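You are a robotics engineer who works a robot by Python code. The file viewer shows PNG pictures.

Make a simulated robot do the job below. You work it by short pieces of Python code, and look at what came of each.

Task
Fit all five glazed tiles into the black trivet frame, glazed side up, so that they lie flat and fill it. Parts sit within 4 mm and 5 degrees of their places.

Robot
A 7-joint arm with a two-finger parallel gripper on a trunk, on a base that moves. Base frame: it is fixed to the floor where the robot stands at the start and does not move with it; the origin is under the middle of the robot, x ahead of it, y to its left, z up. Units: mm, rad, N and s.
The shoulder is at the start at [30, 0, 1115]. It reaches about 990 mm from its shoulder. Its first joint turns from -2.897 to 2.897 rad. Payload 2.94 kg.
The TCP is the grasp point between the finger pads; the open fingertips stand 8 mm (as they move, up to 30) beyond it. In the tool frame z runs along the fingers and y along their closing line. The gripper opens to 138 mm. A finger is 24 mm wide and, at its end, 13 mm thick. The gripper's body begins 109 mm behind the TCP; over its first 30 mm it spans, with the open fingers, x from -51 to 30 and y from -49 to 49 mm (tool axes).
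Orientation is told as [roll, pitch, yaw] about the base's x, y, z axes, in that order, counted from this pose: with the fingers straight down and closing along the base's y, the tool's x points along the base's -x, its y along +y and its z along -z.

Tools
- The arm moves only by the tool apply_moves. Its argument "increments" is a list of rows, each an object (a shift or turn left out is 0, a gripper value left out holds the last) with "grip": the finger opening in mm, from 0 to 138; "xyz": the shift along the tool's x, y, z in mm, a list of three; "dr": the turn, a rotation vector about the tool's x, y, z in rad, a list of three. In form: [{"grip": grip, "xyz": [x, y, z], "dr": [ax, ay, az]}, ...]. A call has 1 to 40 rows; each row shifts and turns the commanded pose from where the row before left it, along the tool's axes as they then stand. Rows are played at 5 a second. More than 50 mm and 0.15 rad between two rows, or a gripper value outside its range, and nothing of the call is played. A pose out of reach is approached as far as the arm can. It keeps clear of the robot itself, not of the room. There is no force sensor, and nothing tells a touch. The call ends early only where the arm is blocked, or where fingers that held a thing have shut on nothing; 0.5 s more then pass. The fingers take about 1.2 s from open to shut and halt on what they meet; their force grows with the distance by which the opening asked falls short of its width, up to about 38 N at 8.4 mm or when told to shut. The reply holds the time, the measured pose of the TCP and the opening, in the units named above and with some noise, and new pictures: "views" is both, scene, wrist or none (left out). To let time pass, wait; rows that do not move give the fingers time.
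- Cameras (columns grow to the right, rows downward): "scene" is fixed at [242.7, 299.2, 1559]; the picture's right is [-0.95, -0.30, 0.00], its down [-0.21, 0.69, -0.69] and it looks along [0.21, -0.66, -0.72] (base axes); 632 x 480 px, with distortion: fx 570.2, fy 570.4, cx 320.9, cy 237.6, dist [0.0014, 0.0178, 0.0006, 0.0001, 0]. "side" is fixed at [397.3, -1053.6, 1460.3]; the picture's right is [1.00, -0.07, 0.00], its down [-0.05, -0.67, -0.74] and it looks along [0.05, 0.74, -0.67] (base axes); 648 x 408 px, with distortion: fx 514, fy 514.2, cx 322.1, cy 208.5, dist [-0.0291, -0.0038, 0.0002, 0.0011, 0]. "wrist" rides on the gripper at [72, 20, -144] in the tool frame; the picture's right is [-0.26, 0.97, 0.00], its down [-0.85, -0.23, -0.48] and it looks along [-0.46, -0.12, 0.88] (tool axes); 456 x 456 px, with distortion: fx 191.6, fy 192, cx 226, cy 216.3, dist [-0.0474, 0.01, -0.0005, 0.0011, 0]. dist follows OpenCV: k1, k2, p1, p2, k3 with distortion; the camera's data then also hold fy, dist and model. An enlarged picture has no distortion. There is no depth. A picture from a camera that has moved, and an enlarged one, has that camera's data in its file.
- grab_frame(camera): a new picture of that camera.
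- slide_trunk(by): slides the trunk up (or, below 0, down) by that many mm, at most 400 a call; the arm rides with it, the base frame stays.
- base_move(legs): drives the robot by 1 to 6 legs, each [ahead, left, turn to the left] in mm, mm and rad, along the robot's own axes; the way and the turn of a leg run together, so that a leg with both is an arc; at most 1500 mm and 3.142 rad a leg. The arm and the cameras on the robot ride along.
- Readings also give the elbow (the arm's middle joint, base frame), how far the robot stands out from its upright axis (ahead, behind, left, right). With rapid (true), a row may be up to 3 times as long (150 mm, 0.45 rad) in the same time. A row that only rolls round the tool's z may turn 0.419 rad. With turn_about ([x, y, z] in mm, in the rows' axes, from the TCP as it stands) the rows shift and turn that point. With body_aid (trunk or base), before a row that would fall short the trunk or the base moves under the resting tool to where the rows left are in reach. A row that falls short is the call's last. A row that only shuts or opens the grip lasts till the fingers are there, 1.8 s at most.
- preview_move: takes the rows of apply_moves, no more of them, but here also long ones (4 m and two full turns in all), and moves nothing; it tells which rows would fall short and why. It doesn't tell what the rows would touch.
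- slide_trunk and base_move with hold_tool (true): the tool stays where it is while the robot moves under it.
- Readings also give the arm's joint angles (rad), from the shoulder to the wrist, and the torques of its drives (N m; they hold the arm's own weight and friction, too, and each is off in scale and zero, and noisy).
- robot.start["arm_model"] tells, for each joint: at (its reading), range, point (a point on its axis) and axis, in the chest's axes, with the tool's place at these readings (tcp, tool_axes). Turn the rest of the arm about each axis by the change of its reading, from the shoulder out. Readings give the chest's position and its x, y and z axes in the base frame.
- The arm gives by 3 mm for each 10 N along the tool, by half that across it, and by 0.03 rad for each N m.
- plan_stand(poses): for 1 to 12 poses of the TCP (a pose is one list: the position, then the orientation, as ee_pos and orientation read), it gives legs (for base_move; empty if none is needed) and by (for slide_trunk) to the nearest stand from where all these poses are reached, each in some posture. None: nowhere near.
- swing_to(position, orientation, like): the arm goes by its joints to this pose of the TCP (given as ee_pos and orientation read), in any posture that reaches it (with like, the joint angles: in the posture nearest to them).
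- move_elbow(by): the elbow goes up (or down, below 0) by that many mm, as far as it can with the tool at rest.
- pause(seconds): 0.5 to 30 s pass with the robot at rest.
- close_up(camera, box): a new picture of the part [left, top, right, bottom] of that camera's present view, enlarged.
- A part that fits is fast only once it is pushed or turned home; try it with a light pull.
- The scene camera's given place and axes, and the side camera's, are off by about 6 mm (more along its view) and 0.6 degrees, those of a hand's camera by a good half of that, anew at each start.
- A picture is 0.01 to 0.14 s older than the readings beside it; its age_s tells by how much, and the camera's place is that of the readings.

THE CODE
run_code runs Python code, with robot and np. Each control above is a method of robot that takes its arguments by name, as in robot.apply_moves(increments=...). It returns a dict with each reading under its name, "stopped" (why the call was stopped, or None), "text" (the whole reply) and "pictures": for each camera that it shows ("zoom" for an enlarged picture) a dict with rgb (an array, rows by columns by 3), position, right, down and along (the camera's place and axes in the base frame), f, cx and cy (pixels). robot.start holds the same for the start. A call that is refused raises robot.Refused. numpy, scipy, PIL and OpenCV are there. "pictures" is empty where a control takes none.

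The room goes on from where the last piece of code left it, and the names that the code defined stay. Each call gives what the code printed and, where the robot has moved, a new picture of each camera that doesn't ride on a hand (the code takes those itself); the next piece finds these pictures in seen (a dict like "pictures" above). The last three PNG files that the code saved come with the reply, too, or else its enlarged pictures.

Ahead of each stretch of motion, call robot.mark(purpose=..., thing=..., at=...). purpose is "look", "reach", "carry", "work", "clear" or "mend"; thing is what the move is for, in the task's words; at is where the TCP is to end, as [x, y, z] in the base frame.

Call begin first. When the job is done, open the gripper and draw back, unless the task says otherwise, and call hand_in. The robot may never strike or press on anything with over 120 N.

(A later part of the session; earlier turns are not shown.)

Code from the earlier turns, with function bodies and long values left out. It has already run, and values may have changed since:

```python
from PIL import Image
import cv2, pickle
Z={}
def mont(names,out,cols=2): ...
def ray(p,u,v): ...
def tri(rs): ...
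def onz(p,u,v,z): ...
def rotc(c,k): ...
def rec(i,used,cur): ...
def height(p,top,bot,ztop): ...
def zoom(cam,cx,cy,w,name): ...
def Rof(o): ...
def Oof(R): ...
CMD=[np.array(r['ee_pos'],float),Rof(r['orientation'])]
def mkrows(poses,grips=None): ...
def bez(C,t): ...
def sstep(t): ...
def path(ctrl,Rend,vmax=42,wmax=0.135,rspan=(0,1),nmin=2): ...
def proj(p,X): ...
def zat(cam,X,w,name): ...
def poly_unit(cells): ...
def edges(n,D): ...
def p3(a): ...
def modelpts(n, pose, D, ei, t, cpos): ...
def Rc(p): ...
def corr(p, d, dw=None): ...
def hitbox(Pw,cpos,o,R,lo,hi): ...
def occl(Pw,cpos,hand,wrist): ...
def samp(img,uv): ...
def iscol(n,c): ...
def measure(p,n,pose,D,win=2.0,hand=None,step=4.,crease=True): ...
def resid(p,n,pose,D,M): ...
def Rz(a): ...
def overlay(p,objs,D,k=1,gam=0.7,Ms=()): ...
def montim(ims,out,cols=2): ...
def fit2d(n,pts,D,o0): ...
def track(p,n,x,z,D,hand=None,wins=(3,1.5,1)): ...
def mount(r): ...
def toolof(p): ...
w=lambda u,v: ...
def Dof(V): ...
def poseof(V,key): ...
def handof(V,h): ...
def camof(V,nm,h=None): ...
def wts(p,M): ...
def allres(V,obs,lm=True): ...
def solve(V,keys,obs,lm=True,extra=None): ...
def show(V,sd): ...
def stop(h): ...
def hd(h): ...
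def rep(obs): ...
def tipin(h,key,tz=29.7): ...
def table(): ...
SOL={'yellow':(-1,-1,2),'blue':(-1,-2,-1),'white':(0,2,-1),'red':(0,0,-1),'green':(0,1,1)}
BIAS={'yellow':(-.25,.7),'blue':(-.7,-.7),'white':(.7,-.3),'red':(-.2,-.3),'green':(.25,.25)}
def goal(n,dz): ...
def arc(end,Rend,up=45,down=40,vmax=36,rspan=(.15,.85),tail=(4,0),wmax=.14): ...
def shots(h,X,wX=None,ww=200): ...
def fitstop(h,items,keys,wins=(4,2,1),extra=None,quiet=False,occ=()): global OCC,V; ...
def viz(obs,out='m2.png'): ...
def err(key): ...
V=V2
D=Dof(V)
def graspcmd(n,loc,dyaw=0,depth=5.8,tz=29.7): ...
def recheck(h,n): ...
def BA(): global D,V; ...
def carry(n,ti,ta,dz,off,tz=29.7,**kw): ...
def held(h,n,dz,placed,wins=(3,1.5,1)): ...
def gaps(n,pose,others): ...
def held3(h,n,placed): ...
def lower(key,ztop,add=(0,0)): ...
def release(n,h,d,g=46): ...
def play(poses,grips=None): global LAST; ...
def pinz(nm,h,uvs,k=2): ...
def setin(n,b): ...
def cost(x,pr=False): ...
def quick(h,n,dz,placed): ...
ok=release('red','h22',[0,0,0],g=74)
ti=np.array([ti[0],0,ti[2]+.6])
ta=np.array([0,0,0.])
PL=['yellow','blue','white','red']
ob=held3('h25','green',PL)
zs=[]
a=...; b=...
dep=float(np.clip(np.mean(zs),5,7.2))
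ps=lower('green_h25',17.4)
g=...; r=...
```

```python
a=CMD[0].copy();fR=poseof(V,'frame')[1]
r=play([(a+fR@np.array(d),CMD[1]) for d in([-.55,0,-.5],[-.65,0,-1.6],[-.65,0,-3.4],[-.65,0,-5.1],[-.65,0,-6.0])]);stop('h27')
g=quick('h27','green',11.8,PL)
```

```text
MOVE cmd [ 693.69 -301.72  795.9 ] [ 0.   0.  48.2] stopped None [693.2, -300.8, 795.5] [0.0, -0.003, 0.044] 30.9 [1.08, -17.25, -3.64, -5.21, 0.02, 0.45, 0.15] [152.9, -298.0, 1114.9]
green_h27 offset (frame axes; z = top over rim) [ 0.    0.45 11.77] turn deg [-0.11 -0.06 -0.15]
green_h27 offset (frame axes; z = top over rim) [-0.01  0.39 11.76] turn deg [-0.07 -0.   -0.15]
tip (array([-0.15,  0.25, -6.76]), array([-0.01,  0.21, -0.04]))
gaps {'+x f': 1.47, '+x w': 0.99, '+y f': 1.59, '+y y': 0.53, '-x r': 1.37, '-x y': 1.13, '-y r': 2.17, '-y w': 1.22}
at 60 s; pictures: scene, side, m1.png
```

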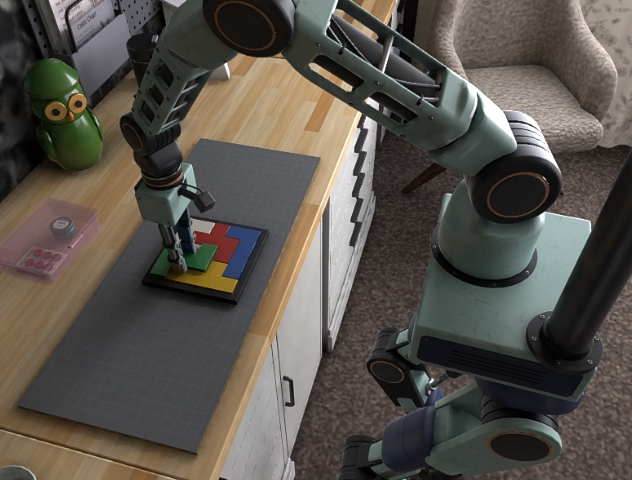

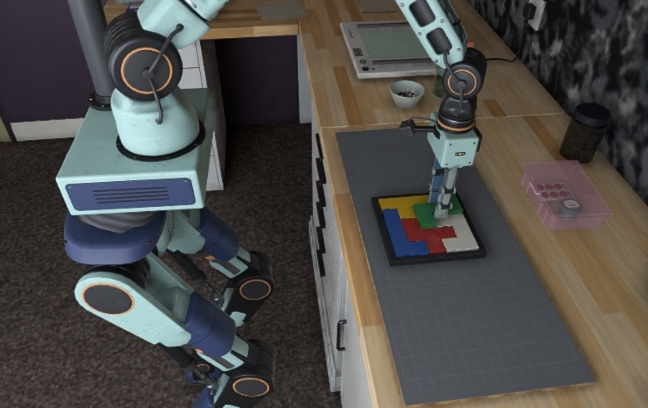

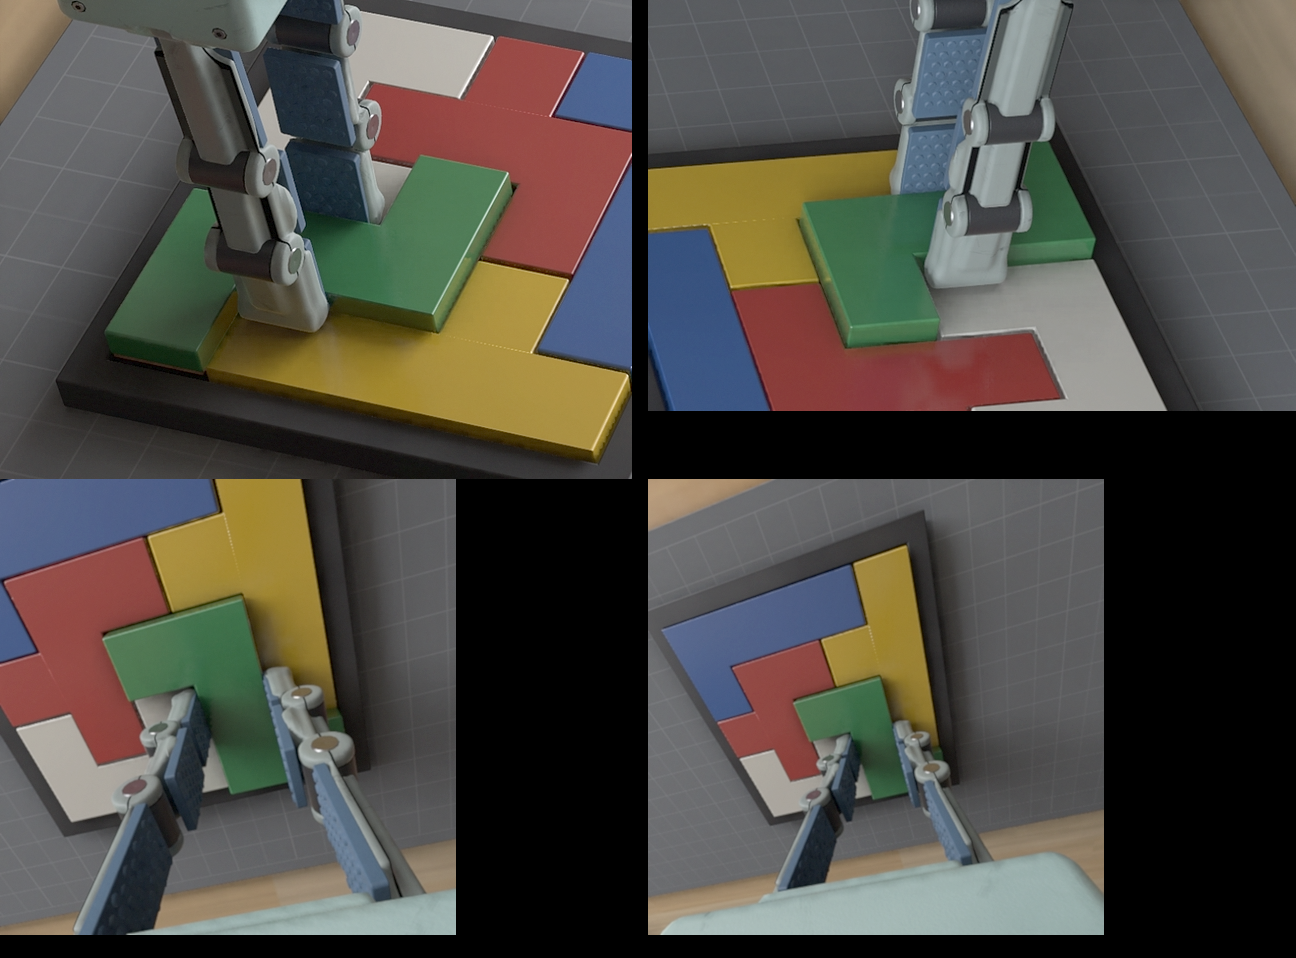

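```python
ok=release('green','h28',[0,0,0],g=44);print(ok)
```

```text
MOVE cmd [ 693.69 -301.72  795.9 ] [ 0.   0.  48.2] stopped None [693.4, -301.2, 795.6] [-0.001, -0.003, 0.048] 44.5 [0.34, -16.02, -3.12, -4.46, 0.2, 0.42, 0.21] [152.7, -298.2, 1114.9]
green_h28 [ 693.7  -301.81  765.49    0.78    0.02    2.74] +- [0.16 0.16 0.18 0.39 0.29 0.33]
  sc_h28 green_h28 48 {0: 0.3, 2: -0.09, 3: 0.09, 4: 0.35, 6: 0.36, 7: -0.1}
  si_h28 green_h28 34 {0: 1.47, 2: 1.52, 3: 0.01, 6: 0.18, 7: 0.29}
green_h28 offset (frame axes; z = top over rim) [-0.4   1.09  4.84] turn deg [0.78 0.02 0.15]
green_h28 offset (frame axes; z = top over rim) [-0.4   1.09  4.84] turn deg [0.78 0.02 0.15]
True
at 61 s; pictures: scene, side, m1.png
```

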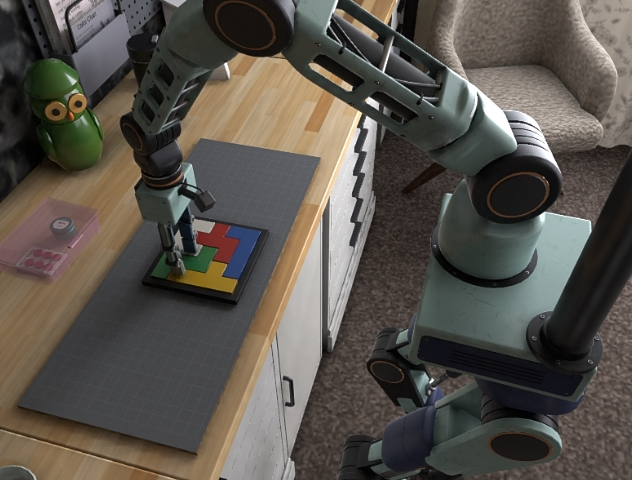

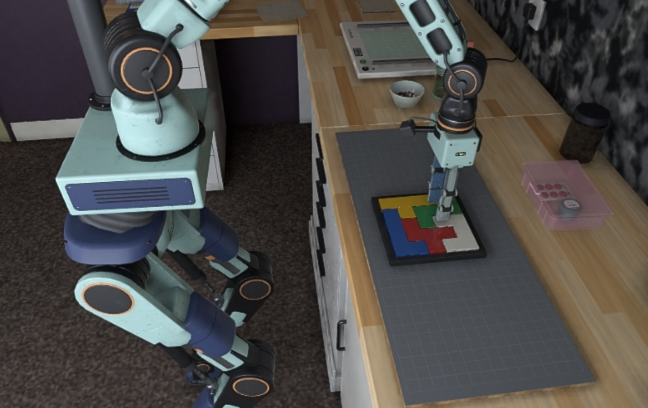

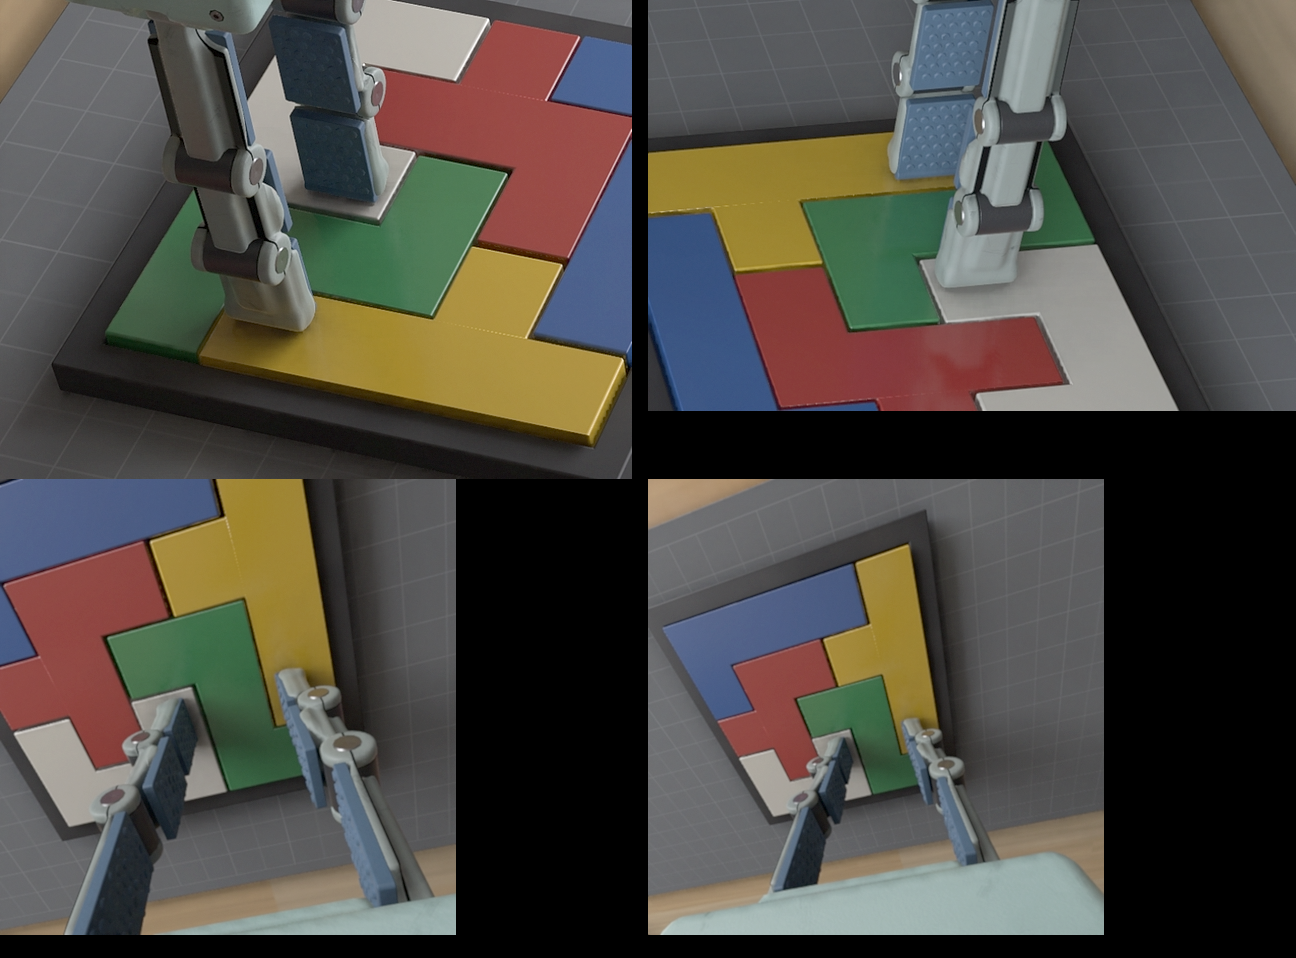

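```python
a=CMD[0].copy();end=np.array([600,-302,980.])
robot.mark(purpose='clear',thing='green tile',at=[float(v) for v in end])
ps=path([a+[0,0,70],a+[0,0,130],end],CMD[1],vmax=36);n=len(ps)
r=play(ps,[None]*3+list(np.round(np.linspace(60,138,n-3))));stop('h29')
fo=poseof(V,'frame')[0]
zat('scene',fo,135,'sc_end');zat('side',fo,128,'si_end');zat('wrist',fo,130,'w_end')
montim([overlay(Z['sc_end'],{},D,k=2),overlay(Z['si_end'],{},D,k=2)],'m1.png',cols=1)
for n in BIAS:BIAS[n]=(0,0)
objs={n:goal(n,4.24) for n in SOL};objs['frame']=poseof(V,'frame')
montim([overlay(camof(V,k),objs,D,k=2) for k in('sc_end','si_end')],'m2.png',cols=1)
Image.fromarray(overlay(Z['w_end'],{},D,k=2)).save('m3.png')
```

```text
MOVE cmd [ 600. -302.  980.] [ 0.   0.  48.2] stopped None [598.2, -301.1, 979.3] [-0.002, -0.001, 0.047] 137.6 [1.08, -10.78, -2.11, -6.91, -0.01, 0.45, 0.2] [152.9, -298.0, 1115.0]
at 63 s; pictures: scene, side, m1.png, m2.png, m3.png
```

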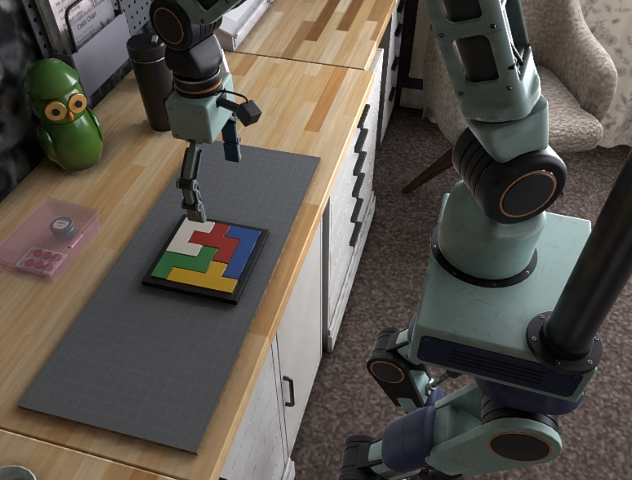

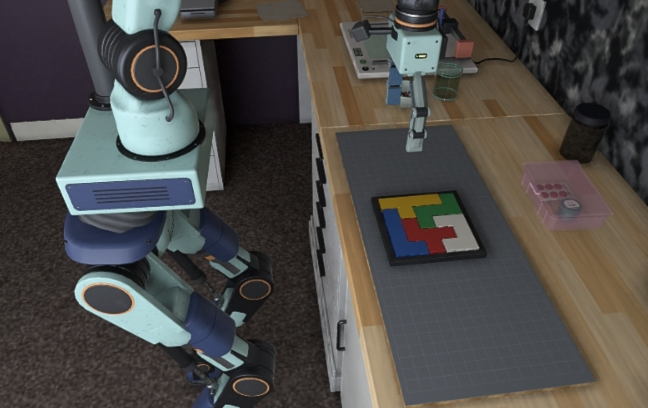

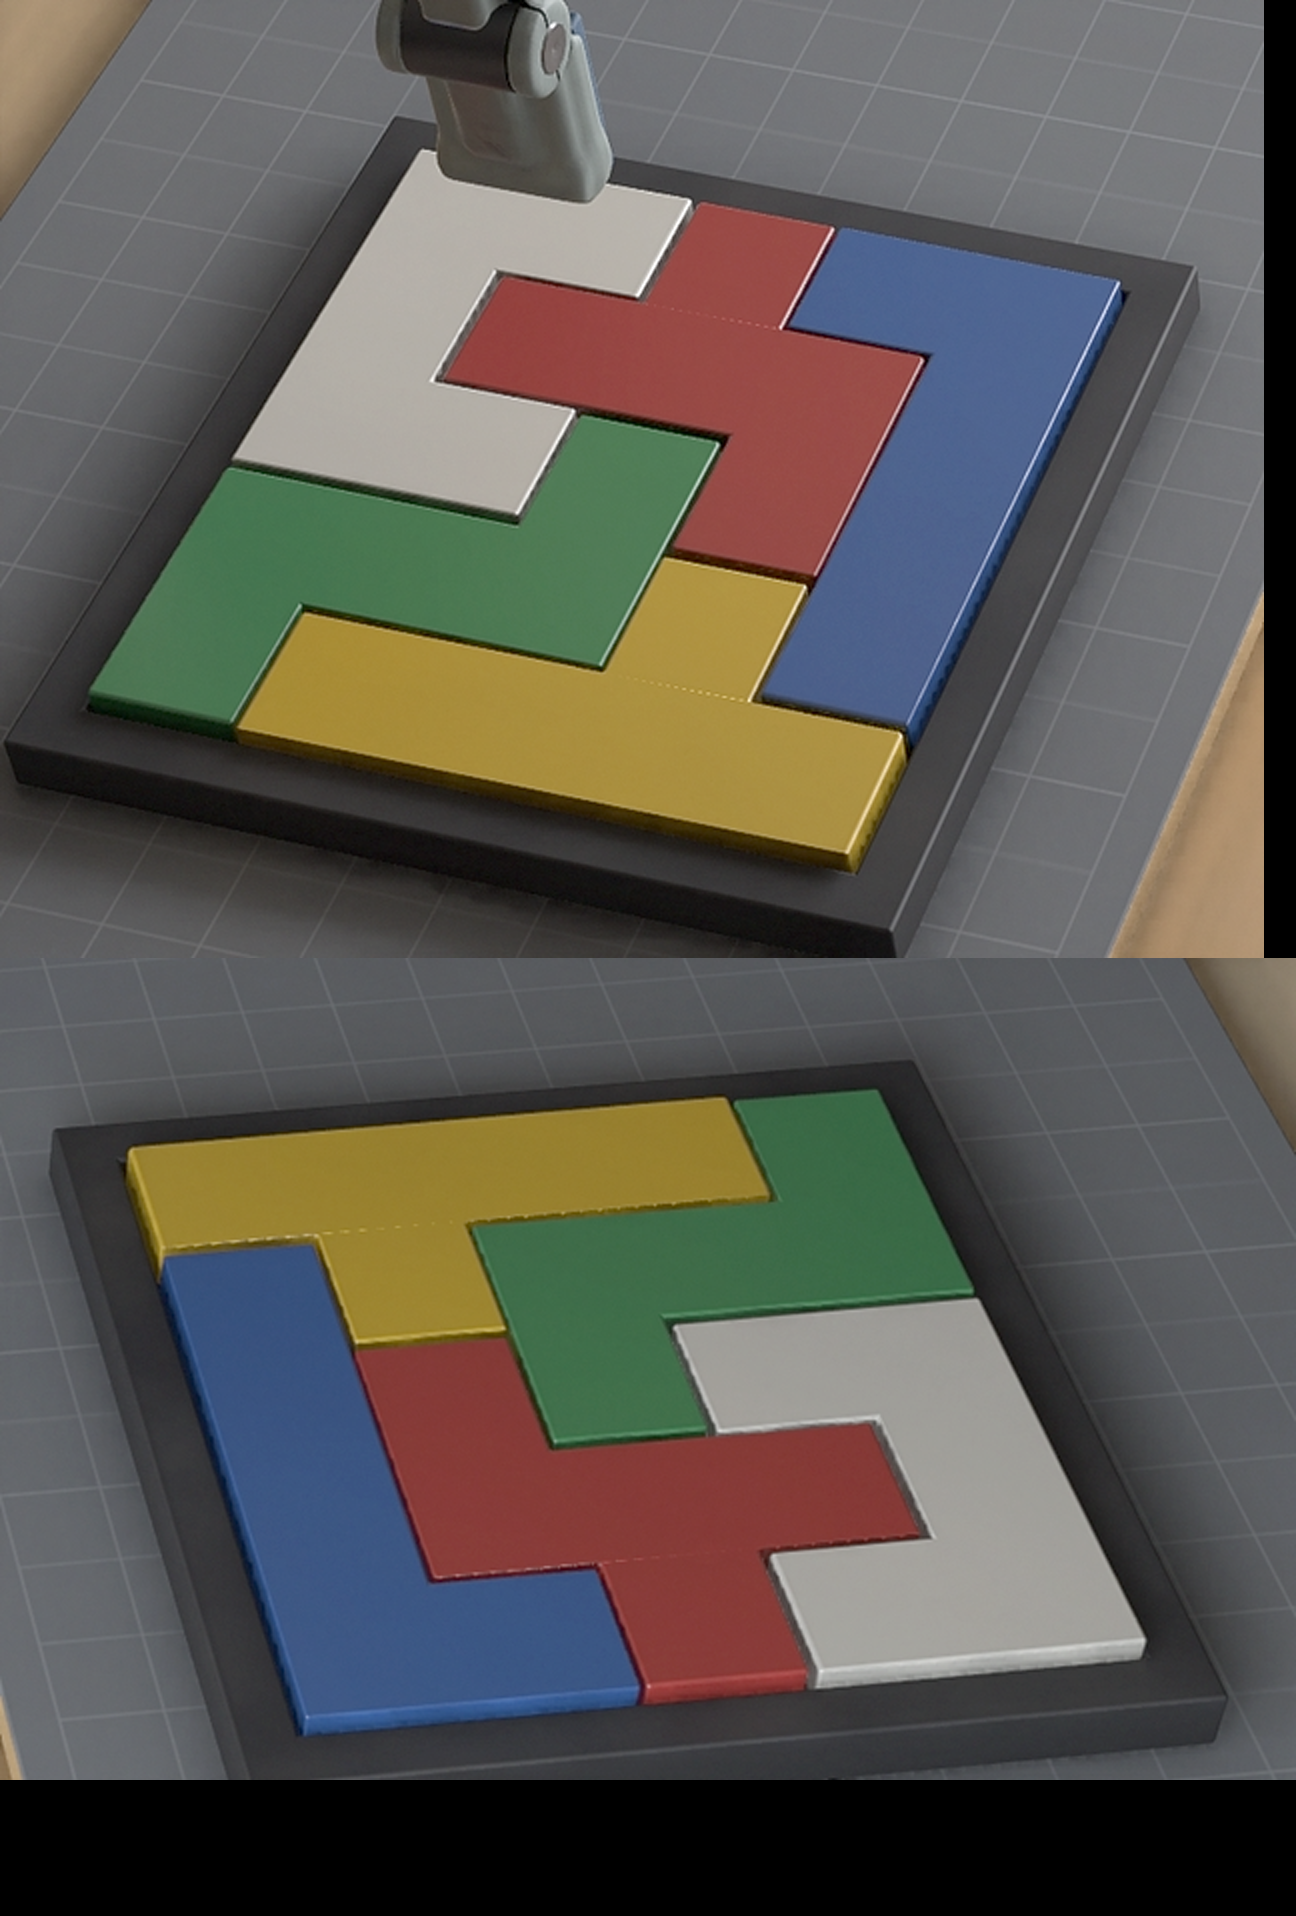

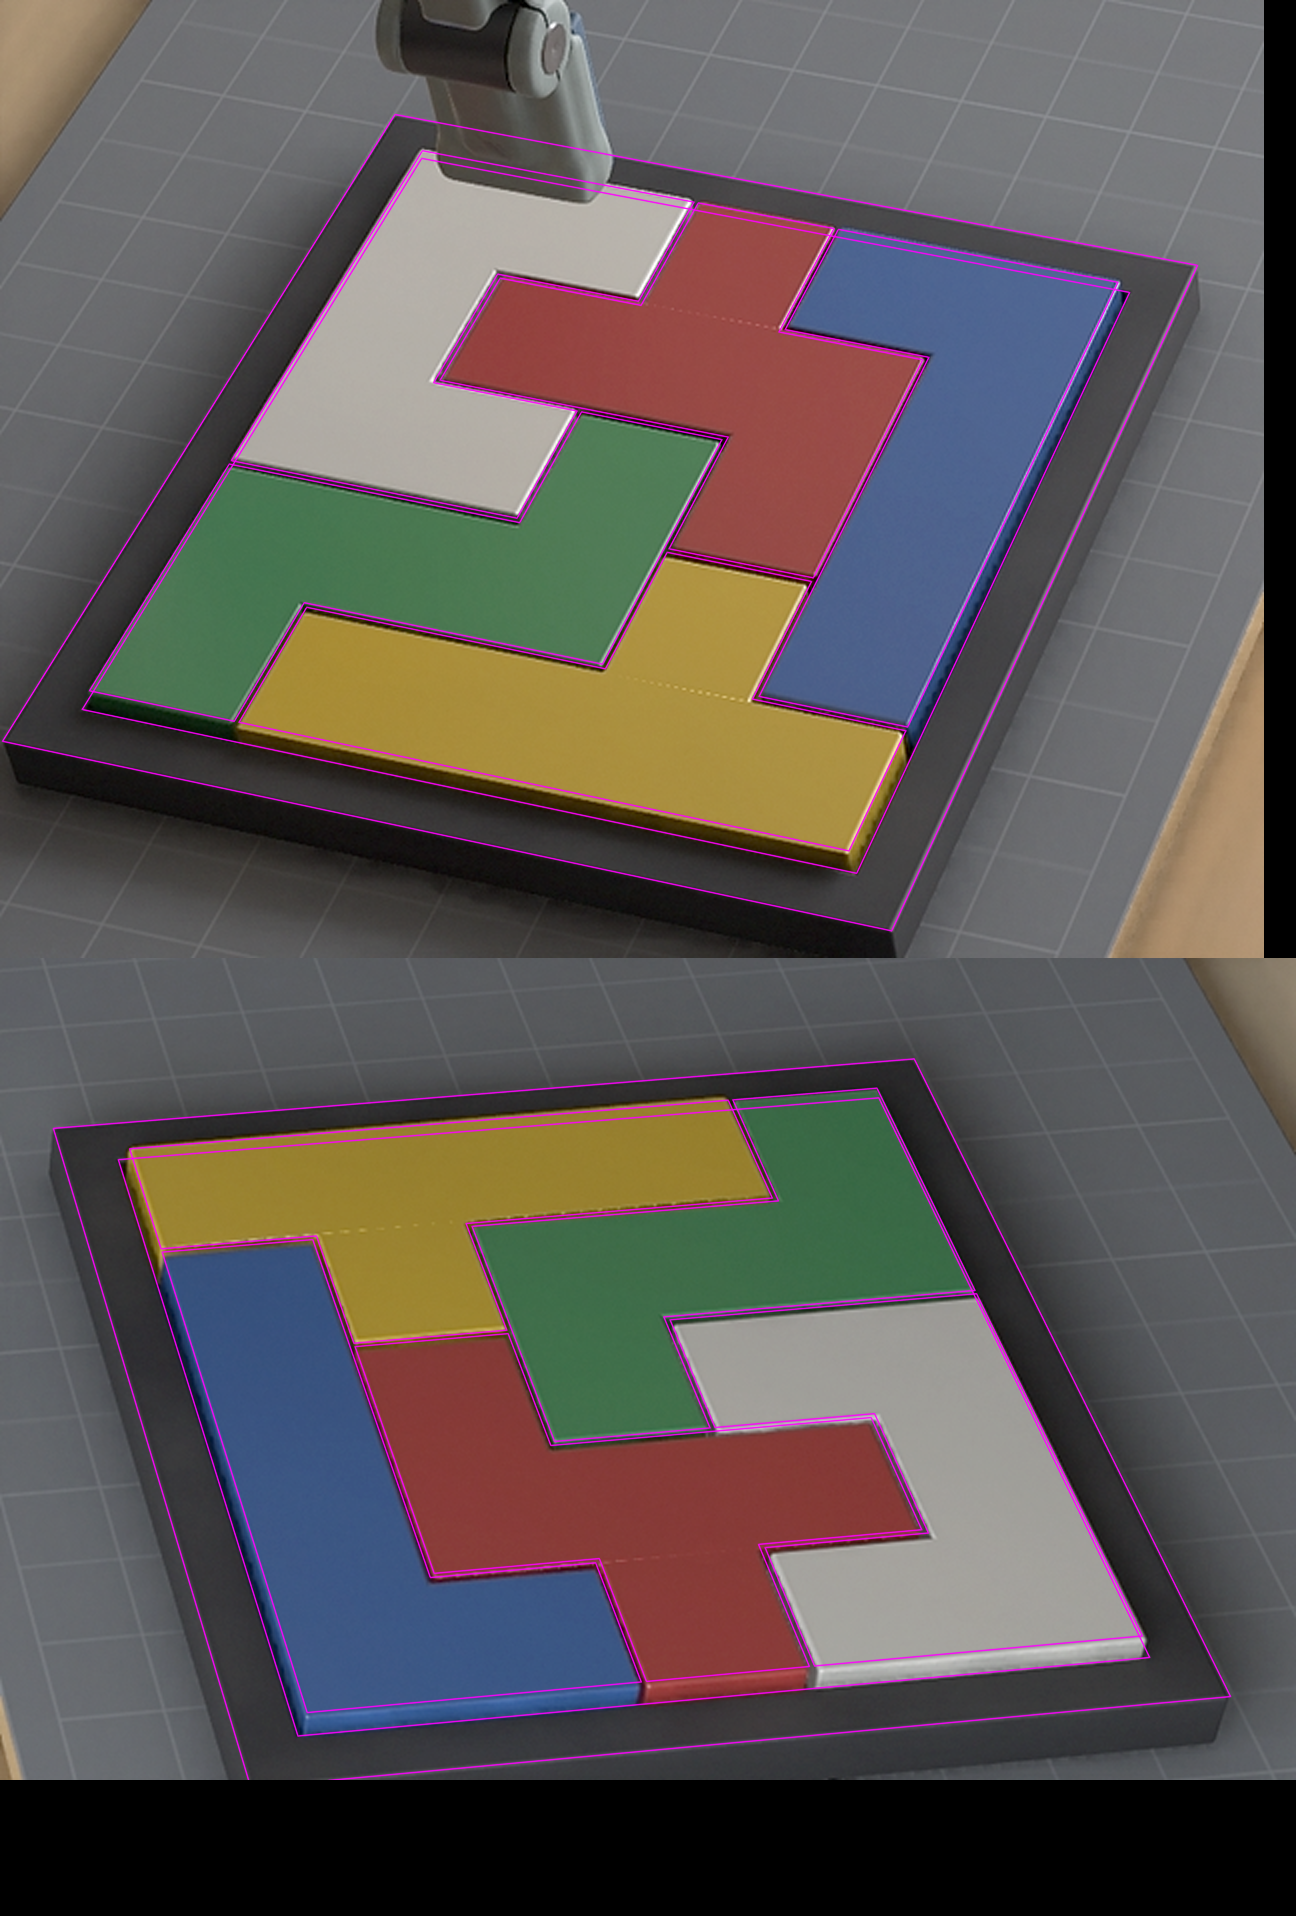

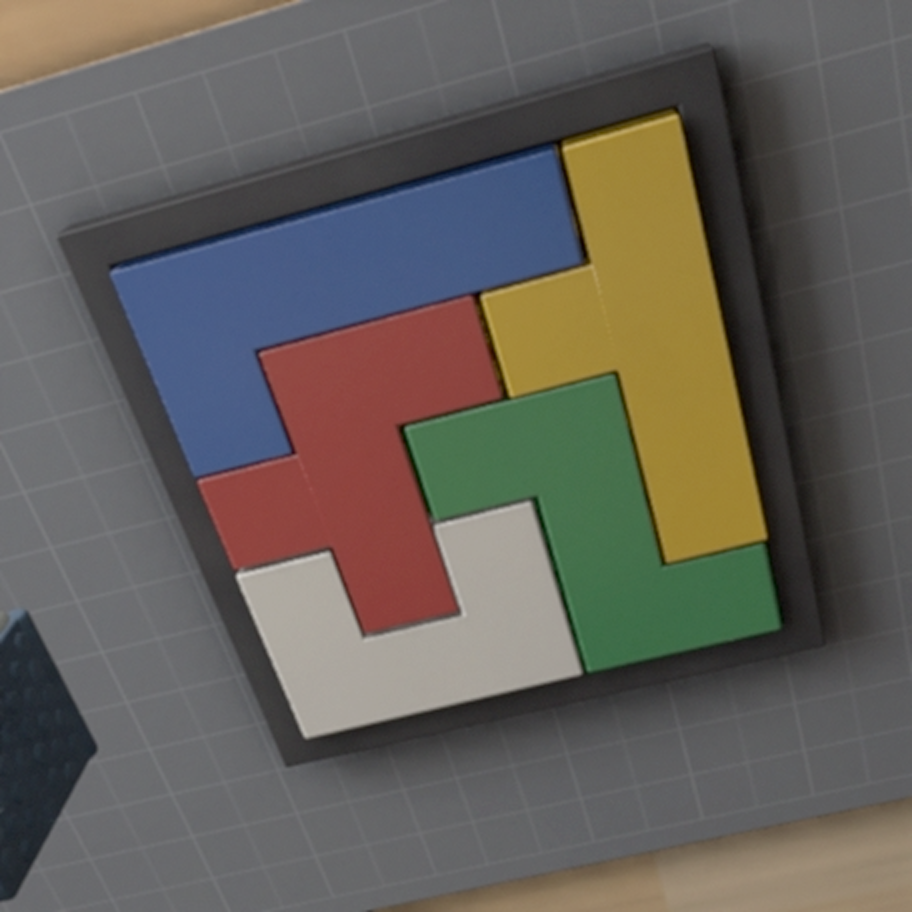

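Request:
hand_in()

```text
Handed in.
```

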